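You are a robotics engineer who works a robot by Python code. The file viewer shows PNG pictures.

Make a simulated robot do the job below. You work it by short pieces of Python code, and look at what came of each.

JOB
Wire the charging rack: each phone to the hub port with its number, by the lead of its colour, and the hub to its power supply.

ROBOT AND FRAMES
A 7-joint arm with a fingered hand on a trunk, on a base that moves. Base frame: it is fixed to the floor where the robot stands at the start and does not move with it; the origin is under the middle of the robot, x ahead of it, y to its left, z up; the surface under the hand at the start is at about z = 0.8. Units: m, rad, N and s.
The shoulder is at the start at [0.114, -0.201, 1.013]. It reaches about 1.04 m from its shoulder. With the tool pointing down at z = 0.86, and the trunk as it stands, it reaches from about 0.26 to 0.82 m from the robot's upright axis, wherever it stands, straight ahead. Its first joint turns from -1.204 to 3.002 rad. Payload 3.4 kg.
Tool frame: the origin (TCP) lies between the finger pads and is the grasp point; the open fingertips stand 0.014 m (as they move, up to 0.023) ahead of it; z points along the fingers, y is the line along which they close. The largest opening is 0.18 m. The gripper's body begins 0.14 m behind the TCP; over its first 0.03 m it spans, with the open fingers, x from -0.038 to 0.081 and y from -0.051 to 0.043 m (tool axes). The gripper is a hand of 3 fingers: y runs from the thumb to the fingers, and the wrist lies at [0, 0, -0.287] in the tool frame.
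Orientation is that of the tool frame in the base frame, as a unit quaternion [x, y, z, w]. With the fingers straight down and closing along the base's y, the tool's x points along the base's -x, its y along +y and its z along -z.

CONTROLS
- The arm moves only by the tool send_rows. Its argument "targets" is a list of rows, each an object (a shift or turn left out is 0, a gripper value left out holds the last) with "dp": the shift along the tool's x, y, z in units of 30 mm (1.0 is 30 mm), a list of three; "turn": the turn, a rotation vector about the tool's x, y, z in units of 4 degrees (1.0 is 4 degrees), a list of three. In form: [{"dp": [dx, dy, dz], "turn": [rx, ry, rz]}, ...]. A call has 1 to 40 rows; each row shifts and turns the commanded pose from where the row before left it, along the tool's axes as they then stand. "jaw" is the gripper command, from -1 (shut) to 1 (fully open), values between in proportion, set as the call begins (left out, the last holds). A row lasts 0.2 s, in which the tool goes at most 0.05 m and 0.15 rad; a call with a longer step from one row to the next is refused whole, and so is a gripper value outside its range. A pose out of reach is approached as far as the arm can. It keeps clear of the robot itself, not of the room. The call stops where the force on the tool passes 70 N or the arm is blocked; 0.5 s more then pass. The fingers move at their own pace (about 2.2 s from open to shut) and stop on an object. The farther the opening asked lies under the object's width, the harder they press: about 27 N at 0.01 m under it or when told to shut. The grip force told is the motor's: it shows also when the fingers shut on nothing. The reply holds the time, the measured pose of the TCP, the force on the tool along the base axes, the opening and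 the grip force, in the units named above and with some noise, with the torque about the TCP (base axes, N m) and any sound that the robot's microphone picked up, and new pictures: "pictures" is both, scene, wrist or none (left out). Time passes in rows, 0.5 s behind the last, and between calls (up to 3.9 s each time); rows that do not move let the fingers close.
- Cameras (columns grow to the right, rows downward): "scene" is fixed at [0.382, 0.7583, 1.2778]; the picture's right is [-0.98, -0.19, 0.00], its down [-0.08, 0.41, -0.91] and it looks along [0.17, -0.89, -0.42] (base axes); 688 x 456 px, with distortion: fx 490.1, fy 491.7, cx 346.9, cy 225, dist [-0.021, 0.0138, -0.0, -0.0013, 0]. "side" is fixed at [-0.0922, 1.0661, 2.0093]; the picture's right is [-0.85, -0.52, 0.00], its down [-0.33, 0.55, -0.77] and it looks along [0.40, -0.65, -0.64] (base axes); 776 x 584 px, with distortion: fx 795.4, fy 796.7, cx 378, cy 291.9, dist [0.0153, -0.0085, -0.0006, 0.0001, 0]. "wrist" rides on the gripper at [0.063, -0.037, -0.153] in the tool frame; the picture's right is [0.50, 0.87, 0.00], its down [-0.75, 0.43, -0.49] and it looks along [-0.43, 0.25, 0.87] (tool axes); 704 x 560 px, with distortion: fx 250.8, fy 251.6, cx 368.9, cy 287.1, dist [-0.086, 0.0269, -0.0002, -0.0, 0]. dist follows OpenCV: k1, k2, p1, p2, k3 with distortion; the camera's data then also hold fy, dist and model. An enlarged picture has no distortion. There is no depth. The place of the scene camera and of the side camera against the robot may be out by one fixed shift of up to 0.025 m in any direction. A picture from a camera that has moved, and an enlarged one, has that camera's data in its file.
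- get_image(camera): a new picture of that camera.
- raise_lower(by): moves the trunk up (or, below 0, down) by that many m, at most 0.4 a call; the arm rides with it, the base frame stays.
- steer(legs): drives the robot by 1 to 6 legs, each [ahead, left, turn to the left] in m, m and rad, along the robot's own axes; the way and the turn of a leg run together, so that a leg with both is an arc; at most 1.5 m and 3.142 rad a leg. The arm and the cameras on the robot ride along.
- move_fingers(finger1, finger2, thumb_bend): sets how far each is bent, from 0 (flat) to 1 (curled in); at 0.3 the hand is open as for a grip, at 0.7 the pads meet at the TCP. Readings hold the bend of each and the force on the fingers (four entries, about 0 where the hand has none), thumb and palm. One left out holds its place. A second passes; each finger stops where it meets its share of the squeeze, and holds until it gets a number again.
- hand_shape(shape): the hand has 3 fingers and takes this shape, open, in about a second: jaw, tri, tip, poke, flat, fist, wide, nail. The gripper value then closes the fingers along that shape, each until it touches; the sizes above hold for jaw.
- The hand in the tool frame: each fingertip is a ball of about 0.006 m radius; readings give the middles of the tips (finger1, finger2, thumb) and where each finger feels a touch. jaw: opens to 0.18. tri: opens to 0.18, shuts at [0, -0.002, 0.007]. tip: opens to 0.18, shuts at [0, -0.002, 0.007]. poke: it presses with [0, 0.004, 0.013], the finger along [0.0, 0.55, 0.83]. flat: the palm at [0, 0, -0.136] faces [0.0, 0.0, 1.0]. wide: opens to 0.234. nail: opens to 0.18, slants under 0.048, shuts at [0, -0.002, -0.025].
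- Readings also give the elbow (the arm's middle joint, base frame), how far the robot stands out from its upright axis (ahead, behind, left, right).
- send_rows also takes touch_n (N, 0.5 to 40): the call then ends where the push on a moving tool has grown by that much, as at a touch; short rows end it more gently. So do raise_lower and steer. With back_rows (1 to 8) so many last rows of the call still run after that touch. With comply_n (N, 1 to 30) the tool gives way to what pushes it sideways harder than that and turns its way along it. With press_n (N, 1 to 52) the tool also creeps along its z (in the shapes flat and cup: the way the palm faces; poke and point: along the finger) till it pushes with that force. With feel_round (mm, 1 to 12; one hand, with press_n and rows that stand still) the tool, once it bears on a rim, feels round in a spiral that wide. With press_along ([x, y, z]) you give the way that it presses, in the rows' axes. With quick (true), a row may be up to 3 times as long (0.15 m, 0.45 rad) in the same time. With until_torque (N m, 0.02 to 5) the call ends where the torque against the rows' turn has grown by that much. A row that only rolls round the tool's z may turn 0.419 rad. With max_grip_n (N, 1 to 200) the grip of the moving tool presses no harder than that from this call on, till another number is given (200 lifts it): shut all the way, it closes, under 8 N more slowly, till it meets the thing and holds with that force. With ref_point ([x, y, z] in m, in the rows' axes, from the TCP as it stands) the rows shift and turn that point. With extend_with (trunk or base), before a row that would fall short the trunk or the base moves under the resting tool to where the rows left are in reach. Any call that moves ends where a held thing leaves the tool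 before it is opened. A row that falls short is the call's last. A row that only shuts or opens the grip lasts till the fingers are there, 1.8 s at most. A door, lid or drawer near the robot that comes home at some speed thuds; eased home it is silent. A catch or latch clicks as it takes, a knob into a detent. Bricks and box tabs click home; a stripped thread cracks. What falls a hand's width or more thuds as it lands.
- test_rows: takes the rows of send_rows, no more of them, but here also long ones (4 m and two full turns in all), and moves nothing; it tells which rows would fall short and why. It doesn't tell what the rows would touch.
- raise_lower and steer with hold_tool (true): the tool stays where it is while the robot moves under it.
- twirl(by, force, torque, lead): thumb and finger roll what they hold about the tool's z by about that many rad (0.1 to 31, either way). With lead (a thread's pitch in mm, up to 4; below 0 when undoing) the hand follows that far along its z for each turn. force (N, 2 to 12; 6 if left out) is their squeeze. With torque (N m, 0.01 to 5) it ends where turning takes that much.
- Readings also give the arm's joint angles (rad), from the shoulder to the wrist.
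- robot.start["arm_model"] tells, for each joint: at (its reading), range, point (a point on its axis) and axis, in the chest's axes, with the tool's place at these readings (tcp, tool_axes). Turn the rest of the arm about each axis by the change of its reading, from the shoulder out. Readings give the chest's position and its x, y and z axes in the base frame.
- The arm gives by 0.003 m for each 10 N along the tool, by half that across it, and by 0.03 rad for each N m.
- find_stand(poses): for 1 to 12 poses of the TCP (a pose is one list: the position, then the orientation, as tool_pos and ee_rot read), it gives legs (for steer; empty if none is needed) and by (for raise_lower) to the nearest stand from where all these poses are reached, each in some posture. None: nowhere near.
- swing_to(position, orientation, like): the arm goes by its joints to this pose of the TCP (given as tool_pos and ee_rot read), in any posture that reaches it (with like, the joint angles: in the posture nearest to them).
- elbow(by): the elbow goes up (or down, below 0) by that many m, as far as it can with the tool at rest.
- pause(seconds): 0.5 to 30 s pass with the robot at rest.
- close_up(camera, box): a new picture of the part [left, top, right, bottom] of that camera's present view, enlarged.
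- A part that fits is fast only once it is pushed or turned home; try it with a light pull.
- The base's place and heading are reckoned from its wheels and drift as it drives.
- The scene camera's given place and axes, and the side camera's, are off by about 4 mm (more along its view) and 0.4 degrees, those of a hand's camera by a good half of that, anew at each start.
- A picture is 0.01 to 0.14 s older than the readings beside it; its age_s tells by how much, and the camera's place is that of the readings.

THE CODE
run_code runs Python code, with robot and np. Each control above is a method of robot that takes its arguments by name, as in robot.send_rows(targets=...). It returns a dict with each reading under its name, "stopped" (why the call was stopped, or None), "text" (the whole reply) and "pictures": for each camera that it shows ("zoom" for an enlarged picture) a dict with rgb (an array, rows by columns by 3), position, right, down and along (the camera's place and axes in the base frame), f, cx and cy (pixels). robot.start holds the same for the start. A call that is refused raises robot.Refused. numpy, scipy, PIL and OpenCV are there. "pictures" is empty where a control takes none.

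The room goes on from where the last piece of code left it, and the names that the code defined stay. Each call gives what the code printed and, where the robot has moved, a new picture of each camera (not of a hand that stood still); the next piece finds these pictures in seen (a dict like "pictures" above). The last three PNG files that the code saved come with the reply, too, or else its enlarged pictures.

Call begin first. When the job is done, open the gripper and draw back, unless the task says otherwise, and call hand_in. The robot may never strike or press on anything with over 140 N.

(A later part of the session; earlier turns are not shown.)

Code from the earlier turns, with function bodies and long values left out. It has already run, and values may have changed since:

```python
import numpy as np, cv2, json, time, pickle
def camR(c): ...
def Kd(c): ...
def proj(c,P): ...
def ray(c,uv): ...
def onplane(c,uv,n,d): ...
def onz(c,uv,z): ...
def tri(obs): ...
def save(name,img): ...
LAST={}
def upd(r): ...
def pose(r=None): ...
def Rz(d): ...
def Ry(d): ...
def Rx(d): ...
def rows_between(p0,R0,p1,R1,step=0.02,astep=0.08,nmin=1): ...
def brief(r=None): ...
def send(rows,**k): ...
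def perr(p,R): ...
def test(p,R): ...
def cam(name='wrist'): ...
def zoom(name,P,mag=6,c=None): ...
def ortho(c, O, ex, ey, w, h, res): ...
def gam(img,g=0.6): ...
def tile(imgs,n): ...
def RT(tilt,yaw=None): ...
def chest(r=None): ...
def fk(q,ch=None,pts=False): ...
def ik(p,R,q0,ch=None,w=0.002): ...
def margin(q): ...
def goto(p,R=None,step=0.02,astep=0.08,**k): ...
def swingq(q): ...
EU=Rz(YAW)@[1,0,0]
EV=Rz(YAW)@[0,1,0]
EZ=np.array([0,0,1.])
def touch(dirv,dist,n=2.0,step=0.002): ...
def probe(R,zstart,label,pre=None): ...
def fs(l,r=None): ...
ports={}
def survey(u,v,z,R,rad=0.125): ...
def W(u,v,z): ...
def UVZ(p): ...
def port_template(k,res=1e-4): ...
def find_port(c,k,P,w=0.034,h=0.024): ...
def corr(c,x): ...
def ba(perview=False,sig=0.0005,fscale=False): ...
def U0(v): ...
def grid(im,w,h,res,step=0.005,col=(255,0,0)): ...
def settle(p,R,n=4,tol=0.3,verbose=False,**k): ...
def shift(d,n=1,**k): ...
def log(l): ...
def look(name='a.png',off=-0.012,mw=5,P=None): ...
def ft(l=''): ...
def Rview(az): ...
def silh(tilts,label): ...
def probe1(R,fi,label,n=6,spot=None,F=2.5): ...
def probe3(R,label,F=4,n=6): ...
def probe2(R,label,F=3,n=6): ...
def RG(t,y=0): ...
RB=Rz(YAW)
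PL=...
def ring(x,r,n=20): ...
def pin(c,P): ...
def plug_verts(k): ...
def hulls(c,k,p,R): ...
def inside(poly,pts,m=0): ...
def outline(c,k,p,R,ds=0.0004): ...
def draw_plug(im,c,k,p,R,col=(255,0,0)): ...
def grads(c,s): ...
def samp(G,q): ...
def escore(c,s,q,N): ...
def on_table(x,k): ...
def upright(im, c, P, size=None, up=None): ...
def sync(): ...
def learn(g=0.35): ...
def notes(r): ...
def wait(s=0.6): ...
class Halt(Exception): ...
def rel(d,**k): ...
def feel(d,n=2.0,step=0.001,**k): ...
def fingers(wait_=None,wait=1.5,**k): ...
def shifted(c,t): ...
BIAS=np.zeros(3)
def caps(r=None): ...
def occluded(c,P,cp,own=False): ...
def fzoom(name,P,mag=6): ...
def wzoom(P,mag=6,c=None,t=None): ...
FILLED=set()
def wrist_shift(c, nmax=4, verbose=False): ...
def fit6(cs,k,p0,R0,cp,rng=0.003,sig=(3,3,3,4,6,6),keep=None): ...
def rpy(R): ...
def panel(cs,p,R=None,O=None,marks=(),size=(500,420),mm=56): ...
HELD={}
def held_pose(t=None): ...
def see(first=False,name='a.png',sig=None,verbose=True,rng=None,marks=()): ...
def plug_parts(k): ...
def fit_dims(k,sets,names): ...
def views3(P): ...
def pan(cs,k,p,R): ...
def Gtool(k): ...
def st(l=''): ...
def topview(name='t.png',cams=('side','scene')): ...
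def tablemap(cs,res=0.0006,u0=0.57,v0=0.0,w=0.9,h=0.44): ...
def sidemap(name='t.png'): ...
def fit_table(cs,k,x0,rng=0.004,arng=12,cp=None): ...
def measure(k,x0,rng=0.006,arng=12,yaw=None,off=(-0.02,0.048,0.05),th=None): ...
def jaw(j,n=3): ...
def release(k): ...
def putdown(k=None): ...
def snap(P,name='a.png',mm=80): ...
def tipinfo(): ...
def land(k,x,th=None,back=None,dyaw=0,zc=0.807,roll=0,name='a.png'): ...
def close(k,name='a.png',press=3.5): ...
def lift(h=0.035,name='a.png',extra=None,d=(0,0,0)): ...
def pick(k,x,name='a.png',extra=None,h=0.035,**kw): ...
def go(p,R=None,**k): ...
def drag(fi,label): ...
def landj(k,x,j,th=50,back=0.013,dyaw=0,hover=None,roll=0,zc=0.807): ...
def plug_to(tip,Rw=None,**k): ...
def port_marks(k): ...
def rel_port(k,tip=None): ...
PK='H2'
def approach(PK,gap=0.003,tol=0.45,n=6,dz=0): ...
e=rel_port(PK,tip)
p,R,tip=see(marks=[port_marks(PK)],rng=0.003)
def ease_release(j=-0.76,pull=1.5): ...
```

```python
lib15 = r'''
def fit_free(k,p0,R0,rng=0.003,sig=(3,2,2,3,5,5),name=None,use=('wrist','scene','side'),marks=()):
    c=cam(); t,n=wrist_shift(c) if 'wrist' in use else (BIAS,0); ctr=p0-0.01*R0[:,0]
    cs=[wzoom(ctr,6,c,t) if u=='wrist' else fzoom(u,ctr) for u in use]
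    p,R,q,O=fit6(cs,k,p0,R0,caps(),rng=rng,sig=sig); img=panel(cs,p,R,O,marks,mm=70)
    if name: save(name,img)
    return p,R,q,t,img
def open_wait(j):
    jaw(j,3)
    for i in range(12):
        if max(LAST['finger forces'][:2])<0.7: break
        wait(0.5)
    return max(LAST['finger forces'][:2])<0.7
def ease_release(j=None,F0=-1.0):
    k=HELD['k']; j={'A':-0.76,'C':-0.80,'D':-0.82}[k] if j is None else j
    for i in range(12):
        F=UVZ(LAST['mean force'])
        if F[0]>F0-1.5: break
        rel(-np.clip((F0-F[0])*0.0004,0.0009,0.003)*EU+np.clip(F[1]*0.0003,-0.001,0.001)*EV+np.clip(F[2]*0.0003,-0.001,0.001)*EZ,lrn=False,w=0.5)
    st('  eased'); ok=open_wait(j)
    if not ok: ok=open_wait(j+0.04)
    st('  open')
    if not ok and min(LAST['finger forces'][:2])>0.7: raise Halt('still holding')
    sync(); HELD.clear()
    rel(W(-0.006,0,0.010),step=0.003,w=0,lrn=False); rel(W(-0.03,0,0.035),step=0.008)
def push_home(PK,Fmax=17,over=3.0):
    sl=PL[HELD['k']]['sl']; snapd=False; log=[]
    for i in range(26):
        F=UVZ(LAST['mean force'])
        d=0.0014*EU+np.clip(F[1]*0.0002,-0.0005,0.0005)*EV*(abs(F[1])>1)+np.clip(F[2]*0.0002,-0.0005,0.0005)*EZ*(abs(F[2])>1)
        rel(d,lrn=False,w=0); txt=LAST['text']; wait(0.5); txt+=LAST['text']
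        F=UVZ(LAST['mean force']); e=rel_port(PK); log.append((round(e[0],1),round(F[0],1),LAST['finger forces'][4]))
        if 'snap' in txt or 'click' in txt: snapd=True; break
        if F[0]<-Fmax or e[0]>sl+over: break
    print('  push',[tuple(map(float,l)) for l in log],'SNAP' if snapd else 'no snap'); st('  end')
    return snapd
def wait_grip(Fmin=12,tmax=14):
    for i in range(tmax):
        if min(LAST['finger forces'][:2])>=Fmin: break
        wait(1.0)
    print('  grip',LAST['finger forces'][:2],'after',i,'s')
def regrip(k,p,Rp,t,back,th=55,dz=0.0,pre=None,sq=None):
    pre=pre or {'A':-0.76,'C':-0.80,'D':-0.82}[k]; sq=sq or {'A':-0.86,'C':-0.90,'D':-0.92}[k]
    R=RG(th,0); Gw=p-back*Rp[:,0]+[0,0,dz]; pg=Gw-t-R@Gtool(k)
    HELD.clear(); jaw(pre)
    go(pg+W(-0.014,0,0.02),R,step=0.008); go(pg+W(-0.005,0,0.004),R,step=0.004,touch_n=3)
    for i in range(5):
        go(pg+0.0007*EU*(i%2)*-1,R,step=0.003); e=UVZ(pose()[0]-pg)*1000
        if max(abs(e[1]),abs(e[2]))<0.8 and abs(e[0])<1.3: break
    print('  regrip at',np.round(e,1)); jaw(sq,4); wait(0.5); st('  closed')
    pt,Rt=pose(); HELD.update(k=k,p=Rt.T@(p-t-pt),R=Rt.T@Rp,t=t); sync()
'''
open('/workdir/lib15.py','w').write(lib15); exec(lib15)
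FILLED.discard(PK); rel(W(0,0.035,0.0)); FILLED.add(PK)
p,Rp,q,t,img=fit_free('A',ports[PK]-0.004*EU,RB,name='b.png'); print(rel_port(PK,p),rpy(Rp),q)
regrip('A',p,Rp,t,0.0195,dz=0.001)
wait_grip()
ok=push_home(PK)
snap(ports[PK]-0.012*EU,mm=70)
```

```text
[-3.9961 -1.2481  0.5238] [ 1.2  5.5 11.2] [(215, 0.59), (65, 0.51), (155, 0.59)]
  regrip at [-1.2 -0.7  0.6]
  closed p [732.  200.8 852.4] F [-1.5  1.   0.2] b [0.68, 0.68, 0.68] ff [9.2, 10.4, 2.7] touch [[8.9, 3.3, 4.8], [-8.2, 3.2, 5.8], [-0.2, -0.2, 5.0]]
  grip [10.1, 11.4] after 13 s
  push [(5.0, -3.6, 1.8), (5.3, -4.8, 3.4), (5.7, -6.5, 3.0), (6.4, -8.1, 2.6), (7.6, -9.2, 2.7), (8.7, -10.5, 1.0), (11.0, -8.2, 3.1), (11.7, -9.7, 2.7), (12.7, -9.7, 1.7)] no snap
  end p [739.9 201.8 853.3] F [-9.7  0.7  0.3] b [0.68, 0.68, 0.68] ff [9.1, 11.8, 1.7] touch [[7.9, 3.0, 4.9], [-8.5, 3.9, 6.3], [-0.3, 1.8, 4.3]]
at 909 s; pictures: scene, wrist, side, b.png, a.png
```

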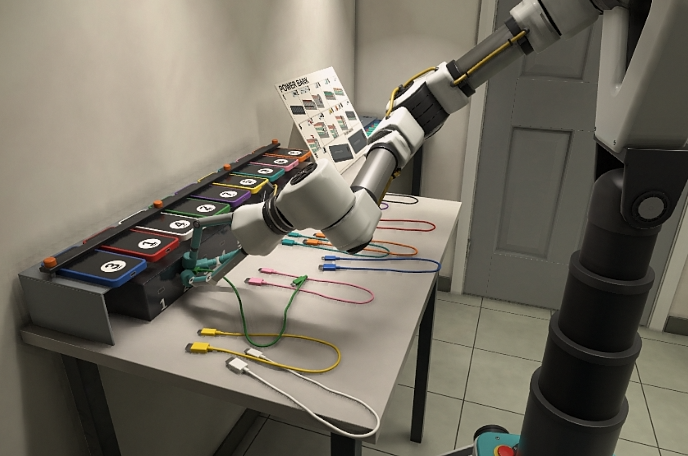

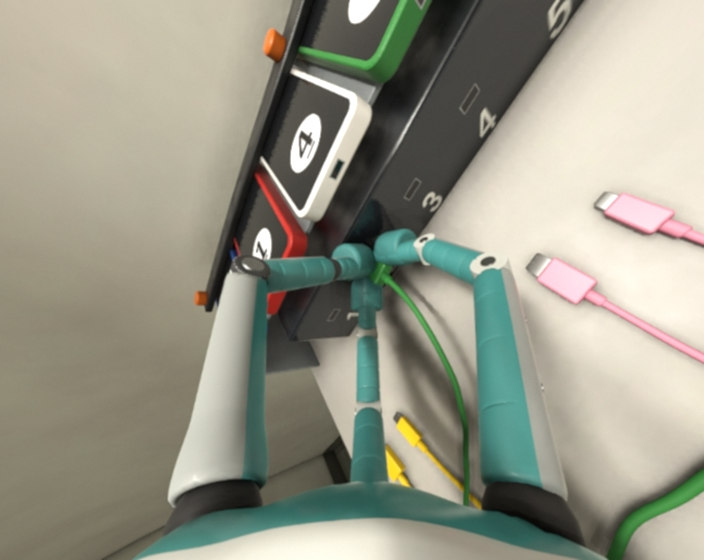

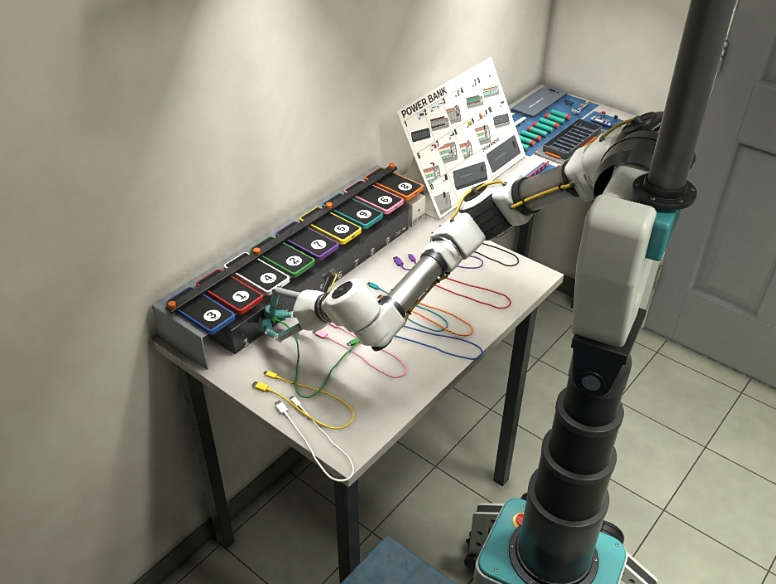

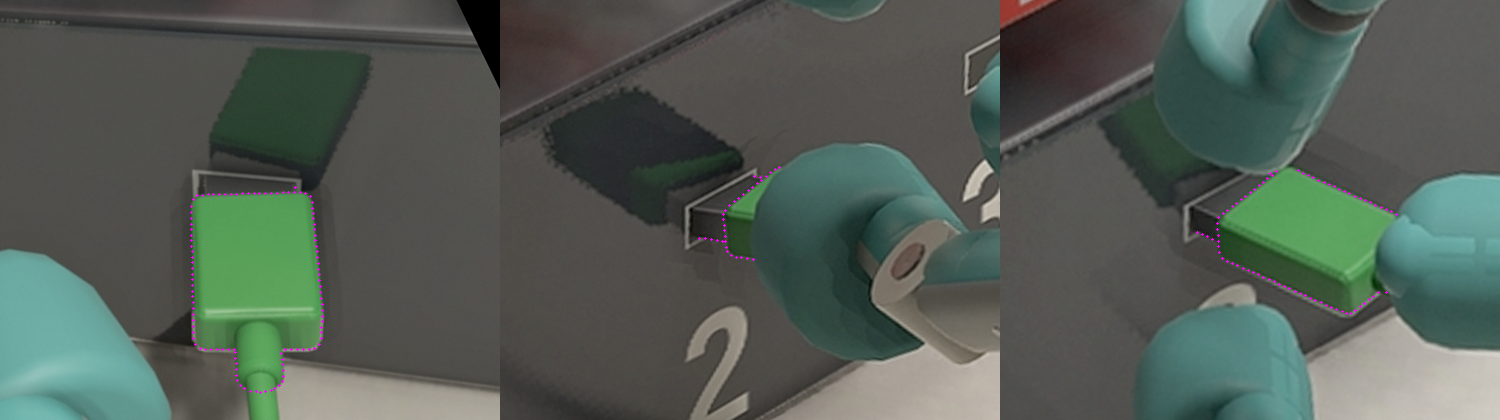

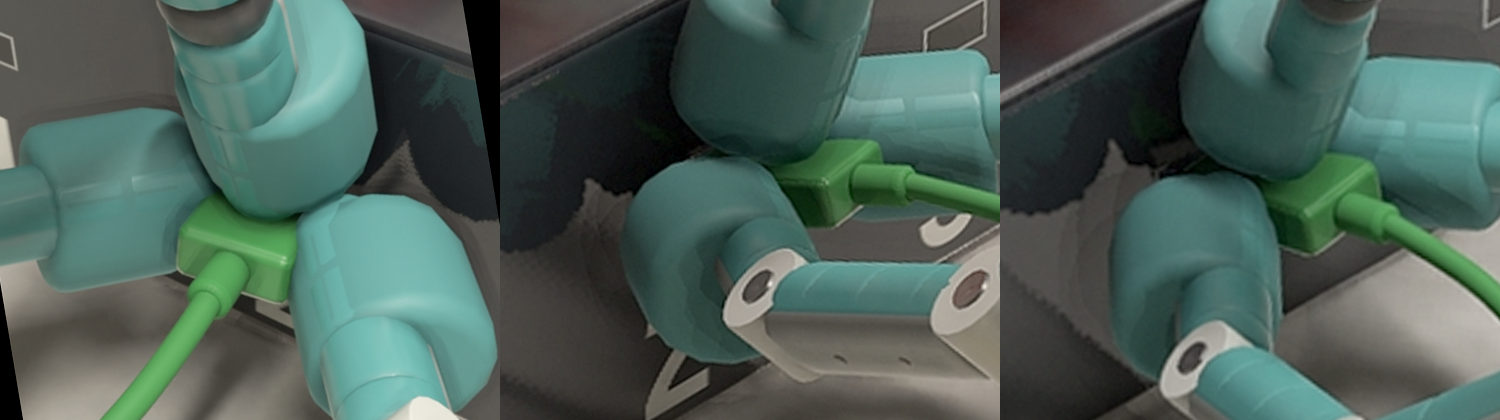

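```python
import time, os
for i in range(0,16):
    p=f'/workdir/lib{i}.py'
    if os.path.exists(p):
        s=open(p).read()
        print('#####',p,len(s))
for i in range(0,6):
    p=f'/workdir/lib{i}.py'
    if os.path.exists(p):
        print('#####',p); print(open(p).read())
from PIL import Image
Image.new('RGB',(8,8)).save('t.png')
```

```text
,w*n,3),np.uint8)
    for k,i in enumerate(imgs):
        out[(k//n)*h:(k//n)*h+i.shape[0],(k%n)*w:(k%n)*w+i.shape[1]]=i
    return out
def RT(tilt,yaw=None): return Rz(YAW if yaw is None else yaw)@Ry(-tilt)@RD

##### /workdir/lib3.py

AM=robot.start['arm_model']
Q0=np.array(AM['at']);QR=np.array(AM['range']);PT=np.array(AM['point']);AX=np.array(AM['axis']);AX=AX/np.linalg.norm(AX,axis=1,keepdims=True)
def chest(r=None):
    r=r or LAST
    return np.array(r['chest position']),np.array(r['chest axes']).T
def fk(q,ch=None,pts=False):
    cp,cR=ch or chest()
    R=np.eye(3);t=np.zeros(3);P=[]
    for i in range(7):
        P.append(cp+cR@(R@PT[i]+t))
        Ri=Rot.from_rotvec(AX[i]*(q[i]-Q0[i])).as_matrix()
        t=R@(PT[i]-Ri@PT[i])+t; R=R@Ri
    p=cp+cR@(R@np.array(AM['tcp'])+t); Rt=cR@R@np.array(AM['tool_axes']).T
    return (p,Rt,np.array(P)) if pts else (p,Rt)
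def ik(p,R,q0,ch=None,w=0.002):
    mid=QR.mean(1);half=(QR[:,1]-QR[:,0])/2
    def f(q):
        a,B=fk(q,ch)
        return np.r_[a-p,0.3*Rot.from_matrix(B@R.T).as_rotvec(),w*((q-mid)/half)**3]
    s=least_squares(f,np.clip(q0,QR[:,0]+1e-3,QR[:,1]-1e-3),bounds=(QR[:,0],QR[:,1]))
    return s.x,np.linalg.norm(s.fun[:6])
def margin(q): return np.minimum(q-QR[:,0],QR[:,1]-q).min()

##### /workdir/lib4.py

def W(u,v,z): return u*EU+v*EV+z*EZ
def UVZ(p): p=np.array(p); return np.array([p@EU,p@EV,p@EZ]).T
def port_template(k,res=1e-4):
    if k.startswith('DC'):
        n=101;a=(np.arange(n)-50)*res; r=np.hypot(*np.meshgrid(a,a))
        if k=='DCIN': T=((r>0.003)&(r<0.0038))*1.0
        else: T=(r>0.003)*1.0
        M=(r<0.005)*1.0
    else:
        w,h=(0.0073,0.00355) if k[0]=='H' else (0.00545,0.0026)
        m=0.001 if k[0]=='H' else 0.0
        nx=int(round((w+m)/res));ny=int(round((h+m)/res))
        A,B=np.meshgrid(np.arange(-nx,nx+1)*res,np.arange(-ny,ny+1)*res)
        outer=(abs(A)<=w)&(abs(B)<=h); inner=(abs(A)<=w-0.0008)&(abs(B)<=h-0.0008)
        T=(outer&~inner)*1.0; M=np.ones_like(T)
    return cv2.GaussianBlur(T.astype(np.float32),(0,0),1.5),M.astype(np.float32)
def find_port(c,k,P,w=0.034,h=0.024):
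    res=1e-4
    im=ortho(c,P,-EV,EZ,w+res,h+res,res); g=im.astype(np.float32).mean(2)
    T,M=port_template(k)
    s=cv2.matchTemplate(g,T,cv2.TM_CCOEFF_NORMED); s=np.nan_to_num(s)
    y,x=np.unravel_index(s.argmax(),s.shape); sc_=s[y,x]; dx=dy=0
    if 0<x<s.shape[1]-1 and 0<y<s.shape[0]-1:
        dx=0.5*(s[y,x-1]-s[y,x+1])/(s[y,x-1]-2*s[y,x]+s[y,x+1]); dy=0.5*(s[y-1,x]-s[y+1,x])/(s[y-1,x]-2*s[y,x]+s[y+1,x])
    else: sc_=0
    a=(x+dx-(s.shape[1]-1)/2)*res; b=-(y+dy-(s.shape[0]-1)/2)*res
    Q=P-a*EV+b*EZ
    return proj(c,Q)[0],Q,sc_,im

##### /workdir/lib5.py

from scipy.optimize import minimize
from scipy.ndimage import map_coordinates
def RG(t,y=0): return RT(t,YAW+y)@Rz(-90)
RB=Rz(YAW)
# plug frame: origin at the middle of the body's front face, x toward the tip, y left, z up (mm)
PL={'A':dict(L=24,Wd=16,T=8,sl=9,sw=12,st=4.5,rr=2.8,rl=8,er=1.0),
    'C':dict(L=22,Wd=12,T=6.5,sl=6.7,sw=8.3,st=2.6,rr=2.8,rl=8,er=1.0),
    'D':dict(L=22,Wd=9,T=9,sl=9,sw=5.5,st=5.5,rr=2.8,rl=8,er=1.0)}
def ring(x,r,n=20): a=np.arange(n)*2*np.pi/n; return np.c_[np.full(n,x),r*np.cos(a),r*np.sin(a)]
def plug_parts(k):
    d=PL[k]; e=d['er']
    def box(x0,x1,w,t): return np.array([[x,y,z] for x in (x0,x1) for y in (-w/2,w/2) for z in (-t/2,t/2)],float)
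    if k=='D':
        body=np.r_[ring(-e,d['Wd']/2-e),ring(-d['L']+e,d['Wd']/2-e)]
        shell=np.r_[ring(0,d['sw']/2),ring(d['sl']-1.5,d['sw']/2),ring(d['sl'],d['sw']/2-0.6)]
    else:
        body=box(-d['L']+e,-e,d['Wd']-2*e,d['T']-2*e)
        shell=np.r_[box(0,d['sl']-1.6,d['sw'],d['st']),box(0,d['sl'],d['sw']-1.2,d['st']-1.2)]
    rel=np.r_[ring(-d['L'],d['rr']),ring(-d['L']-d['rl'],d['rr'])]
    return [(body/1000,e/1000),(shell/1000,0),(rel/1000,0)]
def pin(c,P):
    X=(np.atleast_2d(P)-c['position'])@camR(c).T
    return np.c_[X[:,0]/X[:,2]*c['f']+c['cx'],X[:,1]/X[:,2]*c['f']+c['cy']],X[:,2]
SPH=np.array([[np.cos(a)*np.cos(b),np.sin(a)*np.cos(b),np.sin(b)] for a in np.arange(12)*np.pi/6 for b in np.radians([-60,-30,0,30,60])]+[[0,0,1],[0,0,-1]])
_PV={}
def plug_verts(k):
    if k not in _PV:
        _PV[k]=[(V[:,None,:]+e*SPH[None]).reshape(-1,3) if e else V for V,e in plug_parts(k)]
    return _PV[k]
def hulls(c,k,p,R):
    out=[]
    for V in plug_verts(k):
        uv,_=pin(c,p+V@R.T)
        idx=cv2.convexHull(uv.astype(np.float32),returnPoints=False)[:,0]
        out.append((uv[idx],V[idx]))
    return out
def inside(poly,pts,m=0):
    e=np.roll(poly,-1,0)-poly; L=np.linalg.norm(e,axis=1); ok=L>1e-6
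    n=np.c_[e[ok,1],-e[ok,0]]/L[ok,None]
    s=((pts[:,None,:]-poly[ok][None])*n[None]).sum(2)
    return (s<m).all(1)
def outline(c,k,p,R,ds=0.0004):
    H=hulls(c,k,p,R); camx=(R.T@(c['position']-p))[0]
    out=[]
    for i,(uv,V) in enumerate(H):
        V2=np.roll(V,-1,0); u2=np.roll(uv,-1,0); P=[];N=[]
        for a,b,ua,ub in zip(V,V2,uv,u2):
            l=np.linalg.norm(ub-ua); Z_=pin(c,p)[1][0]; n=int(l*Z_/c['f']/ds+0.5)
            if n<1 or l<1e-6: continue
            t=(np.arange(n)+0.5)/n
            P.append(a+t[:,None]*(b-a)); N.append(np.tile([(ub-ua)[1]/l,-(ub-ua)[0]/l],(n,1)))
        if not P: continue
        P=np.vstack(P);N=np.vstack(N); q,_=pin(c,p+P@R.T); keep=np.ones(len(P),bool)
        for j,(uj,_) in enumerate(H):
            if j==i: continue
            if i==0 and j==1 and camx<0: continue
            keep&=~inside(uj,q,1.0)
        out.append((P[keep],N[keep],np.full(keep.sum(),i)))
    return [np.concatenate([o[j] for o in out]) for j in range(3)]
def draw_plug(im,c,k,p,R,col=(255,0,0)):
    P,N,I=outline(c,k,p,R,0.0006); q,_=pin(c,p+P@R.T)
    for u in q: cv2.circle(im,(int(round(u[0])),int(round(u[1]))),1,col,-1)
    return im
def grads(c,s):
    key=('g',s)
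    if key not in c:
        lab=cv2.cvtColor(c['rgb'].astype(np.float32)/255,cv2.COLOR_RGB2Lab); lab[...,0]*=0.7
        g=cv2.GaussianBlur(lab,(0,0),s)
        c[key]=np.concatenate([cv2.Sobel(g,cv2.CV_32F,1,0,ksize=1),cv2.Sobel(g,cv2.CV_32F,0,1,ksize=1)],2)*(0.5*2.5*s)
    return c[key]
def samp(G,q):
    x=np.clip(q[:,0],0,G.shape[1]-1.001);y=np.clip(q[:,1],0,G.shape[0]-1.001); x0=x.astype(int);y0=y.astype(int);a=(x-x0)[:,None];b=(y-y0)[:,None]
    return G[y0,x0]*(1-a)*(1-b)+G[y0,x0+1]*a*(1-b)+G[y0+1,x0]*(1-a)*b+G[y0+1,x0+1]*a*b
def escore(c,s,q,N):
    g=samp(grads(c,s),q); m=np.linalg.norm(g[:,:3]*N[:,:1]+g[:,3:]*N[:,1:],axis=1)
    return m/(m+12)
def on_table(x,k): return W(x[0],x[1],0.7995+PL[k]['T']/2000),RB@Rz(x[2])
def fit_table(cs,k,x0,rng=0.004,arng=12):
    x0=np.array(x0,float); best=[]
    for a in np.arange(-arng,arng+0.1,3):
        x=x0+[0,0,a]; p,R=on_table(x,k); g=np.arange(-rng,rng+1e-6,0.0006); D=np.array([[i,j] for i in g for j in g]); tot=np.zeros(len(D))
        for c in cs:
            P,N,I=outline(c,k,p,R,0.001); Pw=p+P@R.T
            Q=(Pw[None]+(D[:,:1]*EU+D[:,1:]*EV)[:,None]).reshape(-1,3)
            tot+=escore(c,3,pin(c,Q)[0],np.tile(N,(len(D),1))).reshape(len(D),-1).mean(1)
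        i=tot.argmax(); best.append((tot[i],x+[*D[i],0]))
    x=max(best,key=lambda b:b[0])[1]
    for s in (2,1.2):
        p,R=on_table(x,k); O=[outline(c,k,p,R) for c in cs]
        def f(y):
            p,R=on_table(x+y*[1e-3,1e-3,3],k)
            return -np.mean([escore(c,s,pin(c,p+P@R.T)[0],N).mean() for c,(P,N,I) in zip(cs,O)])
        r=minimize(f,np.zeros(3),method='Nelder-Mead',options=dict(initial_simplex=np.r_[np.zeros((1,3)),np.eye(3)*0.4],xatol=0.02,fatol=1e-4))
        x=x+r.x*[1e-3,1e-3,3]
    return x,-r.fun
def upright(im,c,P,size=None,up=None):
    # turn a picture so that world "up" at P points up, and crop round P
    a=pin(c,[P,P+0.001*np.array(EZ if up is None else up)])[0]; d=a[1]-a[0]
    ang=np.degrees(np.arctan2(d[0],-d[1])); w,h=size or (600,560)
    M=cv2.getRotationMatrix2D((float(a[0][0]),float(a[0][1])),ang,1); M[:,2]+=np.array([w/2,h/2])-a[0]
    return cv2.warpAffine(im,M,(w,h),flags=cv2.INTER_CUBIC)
at 909 s; pictures: t.png
```

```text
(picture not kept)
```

```python
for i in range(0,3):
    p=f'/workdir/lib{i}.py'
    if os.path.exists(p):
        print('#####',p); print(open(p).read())
Image.new('RGB',(8,8)).save('t.png')
```

```text
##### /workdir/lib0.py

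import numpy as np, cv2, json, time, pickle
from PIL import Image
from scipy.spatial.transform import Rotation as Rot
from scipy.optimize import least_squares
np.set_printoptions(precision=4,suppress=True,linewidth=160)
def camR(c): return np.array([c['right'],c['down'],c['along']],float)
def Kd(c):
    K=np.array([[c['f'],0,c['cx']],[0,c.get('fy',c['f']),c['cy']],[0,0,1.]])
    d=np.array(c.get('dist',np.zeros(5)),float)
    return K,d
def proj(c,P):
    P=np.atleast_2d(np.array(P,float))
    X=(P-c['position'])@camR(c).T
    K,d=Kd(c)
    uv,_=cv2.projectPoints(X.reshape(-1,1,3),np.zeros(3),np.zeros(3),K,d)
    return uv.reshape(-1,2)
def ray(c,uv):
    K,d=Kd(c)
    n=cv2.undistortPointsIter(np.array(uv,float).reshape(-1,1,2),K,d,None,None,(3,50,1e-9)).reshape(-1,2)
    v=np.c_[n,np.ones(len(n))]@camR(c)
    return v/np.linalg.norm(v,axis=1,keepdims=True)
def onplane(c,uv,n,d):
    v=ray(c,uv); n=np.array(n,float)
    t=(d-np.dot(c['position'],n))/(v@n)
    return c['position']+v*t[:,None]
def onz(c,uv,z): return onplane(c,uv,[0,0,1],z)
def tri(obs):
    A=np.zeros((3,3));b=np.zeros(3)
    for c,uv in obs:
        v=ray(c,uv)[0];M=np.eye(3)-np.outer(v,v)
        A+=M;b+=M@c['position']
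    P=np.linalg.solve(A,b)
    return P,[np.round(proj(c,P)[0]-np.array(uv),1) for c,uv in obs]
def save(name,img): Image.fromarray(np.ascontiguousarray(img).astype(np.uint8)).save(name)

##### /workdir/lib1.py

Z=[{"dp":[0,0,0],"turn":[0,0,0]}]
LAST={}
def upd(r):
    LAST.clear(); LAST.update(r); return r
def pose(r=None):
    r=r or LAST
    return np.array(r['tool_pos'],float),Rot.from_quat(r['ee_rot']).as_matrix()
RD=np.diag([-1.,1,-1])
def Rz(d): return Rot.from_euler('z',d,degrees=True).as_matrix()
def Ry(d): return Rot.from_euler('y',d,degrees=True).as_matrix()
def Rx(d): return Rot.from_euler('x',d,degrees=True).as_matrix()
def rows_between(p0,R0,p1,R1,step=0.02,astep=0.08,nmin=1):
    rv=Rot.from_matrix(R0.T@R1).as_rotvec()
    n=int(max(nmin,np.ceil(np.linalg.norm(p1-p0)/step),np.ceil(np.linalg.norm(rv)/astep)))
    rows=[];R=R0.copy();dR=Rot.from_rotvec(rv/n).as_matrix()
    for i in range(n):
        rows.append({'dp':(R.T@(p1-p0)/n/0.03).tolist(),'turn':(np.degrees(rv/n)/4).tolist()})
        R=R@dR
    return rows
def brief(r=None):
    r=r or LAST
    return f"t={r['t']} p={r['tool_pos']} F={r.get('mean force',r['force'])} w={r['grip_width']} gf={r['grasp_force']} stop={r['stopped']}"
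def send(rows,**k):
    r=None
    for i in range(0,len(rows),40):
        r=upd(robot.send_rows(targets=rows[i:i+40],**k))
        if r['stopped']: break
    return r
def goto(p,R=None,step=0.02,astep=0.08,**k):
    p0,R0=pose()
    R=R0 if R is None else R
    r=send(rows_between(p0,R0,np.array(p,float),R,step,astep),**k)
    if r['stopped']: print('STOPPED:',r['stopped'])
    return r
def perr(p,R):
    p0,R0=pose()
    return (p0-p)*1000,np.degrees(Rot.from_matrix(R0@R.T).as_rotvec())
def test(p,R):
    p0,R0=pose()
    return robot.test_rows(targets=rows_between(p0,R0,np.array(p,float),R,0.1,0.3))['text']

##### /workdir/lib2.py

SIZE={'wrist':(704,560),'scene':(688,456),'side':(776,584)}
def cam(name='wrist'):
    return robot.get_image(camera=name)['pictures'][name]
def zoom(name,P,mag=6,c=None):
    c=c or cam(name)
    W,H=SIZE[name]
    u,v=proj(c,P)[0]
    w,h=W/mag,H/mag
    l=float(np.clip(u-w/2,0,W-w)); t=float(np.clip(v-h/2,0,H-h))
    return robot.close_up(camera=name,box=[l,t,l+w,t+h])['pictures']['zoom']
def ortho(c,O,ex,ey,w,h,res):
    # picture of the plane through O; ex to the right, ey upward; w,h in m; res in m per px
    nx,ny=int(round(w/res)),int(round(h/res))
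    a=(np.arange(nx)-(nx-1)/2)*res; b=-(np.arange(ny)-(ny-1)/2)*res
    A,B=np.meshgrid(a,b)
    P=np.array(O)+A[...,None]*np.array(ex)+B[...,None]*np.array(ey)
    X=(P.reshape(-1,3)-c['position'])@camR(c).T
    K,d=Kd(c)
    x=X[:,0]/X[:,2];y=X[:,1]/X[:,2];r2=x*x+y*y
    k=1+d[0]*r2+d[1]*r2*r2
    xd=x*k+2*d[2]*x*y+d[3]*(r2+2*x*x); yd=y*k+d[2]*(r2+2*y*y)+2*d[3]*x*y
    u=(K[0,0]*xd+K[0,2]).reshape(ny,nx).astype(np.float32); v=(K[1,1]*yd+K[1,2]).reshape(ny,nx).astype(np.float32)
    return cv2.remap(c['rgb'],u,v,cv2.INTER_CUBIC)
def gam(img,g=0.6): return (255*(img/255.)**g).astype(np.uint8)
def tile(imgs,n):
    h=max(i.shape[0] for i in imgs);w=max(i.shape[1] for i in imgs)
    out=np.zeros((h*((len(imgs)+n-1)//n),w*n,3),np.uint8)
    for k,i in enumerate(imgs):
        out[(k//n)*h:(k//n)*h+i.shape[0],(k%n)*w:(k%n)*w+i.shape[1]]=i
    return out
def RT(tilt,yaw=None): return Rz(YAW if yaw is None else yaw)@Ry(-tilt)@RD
at 909 s; pictures: t.png
```

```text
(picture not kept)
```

```python
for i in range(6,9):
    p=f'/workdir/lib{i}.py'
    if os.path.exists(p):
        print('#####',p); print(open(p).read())
Image.new('RGB',(8,8)).save('t.png')
```

```text
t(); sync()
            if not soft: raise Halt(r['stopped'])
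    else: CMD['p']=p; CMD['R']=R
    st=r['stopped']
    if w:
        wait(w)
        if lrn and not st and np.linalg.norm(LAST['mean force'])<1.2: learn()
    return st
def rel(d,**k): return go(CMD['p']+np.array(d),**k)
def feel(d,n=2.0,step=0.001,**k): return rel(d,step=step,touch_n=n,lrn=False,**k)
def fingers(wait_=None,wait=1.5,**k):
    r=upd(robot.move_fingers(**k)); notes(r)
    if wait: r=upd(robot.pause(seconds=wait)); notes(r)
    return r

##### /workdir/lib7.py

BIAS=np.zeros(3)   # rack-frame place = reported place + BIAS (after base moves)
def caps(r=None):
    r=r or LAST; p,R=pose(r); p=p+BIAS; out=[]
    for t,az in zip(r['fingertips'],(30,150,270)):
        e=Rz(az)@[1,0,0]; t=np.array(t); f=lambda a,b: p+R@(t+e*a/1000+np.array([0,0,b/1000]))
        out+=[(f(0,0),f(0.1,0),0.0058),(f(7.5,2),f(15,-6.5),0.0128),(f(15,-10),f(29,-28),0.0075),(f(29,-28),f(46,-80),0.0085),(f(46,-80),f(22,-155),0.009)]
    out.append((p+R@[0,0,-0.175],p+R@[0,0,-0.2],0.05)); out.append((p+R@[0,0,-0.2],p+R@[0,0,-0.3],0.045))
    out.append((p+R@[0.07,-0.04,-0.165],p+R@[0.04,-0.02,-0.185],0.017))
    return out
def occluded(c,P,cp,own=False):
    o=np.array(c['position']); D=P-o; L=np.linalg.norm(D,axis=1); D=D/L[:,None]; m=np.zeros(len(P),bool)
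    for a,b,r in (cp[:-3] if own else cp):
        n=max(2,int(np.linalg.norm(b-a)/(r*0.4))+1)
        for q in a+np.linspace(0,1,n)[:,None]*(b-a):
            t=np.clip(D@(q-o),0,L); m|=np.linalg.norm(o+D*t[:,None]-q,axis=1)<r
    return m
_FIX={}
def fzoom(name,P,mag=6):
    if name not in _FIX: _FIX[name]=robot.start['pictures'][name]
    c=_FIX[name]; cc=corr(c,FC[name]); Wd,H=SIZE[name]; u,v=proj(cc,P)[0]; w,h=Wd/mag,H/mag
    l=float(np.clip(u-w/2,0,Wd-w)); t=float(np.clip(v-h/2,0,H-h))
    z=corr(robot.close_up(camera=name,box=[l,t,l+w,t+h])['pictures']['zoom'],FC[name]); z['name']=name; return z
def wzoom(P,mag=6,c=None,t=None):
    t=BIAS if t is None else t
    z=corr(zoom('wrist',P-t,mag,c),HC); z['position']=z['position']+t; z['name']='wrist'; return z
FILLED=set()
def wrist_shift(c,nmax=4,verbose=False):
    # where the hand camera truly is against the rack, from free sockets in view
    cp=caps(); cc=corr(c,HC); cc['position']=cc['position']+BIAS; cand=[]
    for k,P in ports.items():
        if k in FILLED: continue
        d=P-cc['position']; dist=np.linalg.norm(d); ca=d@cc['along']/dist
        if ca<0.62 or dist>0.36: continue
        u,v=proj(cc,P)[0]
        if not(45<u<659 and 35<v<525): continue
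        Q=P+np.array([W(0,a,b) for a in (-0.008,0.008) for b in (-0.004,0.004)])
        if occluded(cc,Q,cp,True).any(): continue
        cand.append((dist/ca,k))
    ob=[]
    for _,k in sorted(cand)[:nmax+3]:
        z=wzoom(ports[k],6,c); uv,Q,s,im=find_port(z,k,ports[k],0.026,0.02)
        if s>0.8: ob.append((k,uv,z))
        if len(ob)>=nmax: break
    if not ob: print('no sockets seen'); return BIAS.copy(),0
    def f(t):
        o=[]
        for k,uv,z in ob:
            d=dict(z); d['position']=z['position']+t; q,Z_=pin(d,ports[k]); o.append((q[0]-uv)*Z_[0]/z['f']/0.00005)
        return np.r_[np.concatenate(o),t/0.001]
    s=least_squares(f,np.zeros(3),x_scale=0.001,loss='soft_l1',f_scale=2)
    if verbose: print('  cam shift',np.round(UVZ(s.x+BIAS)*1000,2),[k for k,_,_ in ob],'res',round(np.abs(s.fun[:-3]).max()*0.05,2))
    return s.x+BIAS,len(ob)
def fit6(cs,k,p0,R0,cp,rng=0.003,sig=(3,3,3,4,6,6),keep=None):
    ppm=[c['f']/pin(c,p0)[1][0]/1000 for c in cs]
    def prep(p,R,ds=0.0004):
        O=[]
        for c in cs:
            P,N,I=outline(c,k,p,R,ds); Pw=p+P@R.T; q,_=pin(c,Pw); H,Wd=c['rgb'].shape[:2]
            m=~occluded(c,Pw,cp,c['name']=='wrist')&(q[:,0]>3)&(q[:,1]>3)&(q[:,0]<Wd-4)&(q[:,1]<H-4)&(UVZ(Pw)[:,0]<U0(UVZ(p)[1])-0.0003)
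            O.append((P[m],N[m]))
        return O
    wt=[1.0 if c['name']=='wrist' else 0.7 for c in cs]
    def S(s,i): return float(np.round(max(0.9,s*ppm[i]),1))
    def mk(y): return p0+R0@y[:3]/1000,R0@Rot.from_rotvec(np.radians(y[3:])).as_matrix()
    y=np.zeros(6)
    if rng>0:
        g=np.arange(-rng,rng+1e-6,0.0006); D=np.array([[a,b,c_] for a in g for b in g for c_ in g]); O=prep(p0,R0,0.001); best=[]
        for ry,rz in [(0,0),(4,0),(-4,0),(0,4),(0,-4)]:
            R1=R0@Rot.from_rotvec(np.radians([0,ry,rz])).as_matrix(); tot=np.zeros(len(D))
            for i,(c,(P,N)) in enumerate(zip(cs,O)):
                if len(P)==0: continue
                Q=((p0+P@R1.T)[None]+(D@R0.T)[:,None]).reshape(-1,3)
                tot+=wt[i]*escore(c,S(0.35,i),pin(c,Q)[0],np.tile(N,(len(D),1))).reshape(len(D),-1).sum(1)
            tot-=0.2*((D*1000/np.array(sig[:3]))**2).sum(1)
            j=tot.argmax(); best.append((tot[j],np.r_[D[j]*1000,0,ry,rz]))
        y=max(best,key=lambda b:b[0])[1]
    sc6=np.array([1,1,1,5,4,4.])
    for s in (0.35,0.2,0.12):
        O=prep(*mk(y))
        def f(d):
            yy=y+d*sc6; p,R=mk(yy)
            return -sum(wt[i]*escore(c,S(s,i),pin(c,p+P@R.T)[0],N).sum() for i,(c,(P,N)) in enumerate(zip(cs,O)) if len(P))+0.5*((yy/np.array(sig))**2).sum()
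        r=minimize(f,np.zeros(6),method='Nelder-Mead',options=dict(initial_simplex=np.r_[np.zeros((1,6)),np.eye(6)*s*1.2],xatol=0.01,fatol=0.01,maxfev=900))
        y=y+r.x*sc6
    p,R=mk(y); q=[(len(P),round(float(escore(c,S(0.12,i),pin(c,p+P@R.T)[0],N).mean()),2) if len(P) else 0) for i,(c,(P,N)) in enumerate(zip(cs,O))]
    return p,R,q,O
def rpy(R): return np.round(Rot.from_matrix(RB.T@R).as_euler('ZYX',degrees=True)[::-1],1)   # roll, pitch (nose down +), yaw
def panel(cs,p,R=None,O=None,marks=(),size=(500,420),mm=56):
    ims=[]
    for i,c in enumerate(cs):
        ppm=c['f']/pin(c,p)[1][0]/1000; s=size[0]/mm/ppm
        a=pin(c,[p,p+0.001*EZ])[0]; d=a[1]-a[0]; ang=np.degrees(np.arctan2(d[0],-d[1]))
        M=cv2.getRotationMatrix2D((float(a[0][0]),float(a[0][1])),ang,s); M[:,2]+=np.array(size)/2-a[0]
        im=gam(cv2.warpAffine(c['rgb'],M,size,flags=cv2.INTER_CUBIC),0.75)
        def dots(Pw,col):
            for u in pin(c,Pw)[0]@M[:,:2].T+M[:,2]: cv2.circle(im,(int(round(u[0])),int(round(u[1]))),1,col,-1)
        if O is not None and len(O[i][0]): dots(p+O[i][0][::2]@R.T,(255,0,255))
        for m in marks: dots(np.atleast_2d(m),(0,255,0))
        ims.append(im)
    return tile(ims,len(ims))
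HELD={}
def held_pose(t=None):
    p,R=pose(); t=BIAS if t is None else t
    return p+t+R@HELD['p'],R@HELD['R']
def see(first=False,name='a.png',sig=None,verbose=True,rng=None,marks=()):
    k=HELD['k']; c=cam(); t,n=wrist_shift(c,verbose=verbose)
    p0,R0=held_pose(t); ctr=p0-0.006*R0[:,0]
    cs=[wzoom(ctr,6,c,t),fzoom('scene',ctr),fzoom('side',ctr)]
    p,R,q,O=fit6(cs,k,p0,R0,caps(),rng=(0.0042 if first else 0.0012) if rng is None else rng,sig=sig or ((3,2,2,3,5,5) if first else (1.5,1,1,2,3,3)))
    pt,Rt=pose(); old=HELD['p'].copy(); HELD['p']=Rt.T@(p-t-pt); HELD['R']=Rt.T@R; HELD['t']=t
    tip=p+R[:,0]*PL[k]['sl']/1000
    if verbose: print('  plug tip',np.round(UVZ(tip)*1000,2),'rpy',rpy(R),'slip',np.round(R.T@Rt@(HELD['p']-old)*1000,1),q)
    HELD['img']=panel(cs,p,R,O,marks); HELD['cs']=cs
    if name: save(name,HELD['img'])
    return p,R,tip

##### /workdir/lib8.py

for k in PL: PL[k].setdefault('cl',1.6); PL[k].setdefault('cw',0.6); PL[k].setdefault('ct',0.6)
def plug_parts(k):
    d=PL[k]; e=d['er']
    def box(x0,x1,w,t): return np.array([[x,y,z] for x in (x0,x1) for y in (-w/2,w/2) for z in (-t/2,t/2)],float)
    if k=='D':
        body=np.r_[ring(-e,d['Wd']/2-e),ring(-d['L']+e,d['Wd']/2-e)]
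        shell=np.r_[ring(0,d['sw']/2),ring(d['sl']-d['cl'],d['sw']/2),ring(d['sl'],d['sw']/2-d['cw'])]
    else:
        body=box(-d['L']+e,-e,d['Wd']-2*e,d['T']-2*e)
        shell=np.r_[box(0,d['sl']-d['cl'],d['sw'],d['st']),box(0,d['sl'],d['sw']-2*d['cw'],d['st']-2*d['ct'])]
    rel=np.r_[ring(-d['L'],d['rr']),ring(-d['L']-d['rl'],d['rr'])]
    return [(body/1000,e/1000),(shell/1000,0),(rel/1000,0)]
at 909 s; pictures: t.png
```

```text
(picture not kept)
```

```python
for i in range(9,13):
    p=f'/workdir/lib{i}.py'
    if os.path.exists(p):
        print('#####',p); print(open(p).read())
Image.new('RGB',(8,8)).save('t.png')
```

```text
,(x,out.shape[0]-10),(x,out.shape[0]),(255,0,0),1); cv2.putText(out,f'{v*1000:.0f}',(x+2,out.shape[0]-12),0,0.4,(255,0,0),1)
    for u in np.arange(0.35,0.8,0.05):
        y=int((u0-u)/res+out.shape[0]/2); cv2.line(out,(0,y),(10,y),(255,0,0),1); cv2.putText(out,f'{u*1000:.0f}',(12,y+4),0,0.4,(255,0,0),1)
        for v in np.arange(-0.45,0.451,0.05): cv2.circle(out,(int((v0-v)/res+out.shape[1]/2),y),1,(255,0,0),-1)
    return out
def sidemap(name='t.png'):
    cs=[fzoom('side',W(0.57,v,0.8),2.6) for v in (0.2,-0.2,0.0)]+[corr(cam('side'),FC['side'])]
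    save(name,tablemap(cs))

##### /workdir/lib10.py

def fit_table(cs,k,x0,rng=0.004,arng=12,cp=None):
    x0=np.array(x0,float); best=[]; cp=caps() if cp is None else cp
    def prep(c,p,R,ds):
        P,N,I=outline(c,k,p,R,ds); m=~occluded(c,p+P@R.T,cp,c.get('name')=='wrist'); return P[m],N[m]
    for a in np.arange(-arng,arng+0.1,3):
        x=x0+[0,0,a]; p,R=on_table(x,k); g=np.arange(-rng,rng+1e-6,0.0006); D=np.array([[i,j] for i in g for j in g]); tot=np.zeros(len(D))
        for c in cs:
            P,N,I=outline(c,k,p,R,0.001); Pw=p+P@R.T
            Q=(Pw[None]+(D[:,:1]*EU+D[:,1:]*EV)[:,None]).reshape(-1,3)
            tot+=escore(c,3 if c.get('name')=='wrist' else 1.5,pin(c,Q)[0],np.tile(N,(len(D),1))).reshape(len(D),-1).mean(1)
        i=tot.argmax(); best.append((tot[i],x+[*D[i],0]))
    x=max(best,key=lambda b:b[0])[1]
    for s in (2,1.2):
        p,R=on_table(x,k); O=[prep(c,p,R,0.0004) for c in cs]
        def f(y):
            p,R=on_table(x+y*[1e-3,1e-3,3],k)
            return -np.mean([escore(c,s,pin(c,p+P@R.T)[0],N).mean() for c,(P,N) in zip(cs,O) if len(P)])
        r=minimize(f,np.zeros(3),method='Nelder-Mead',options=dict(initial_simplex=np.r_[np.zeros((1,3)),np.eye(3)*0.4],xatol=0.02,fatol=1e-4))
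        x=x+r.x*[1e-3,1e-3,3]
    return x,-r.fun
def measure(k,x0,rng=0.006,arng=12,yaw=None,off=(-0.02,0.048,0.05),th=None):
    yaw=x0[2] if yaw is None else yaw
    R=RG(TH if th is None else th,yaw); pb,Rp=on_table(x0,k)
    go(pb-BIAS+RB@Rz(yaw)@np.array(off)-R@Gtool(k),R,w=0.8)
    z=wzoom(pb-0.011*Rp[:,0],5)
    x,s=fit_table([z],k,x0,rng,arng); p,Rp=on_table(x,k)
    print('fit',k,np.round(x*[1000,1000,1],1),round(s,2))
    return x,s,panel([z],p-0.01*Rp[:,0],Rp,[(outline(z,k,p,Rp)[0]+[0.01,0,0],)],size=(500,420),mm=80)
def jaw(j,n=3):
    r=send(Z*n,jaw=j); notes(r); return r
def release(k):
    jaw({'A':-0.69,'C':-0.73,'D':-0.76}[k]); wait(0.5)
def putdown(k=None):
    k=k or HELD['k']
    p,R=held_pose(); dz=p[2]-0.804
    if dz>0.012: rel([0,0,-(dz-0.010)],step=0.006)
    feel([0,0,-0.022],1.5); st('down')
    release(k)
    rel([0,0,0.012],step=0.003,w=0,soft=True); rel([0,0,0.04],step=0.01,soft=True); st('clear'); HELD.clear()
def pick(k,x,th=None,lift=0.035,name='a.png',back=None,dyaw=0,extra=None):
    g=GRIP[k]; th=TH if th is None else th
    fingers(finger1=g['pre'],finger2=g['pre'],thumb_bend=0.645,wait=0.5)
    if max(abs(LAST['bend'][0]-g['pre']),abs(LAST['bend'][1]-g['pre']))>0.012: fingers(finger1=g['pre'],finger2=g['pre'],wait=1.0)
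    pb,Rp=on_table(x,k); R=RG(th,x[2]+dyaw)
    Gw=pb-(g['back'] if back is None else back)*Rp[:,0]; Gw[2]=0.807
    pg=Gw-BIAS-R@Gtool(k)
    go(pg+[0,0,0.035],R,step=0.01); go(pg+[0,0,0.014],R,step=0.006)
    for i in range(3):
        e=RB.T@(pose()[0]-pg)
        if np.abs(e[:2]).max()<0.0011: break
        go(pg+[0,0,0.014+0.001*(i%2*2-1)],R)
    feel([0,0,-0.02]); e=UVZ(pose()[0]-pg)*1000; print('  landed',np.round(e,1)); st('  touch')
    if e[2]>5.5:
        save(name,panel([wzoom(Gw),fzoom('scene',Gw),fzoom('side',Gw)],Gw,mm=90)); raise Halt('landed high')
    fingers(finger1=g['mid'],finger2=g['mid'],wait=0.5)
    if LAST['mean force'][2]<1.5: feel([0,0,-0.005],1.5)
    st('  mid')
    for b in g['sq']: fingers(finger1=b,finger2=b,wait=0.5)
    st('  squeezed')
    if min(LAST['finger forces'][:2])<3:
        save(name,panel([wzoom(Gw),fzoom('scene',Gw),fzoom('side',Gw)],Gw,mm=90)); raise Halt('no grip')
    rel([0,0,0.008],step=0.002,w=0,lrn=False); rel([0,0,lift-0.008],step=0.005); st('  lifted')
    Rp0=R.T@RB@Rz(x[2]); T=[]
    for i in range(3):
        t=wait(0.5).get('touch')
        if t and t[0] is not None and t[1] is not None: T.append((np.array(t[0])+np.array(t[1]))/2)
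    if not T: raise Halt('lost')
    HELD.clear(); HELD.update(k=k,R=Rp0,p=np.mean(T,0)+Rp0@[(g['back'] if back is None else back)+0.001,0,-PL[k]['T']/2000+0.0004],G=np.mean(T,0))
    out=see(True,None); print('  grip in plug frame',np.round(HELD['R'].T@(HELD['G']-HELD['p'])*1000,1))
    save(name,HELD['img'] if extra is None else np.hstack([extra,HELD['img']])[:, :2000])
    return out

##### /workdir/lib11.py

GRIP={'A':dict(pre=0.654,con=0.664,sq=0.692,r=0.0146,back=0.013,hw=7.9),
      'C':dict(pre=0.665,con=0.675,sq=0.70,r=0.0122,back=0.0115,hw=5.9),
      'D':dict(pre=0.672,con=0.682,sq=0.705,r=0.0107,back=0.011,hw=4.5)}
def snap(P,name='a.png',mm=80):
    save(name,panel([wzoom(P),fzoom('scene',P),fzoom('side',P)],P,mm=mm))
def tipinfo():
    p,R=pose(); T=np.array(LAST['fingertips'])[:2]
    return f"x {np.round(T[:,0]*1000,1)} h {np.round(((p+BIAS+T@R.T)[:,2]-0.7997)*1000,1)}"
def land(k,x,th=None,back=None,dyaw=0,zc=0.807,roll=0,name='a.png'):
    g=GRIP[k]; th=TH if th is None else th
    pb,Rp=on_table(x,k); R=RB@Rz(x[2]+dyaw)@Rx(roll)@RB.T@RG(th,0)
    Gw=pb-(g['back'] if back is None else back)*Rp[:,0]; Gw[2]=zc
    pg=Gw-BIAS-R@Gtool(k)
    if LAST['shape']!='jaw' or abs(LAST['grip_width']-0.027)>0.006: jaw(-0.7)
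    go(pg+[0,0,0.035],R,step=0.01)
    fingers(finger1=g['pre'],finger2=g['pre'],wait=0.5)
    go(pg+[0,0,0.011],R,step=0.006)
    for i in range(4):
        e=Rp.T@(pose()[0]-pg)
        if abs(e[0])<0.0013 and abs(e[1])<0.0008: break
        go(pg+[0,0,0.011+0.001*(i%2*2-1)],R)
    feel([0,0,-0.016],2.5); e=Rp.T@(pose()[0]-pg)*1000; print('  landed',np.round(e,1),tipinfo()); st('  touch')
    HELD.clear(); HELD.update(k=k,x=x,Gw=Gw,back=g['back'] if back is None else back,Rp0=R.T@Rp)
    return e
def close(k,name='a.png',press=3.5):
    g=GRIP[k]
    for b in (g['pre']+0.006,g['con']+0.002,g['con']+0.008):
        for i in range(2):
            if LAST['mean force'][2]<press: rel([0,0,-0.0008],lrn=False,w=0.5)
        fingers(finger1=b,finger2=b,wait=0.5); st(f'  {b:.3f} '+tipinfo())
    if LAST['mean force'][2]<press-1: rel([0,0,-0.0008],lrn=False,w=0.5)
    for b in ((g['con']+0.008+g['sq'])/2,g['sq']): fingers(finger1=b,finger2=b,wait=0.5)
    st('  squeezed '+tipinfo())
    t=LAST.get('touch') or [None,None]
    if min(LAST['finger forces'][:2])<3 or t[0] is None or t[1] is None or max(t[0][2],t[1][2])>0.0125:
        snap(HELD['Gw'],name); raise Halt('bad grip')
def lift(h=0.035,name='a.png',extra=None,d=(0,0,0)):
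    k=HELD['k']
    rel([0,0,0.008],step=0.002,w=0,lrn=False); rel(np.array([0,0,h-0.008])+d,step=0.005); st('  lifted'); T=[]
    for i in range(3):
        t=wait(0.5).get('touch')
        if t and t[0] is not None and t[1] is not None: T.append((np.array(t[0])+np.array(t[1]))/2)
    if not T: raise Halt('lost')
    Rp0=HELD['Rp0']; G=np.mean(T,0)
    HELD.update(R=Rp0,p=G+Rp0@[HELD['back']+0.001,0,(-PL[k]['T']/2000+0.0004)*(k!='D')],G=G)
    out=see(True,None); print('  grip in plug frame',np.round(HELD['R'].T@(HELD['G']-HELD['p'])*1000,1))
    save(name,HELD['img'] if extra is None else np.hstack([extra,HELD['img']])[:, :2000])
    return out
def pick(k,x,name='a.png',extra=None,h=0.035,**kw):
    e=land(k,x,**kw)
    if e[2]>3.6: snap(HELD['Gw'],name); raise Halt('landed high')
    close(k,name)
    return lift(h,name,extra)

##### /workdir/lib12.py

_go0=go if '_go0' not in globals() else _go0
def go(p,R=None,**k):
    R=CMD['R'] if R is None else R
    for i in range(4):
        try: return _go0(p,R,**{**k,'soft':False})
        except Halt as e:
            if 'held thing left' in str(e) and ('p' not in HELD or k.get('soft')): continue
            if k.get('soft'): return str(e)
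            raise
at 909 s; pictures: t.png
```

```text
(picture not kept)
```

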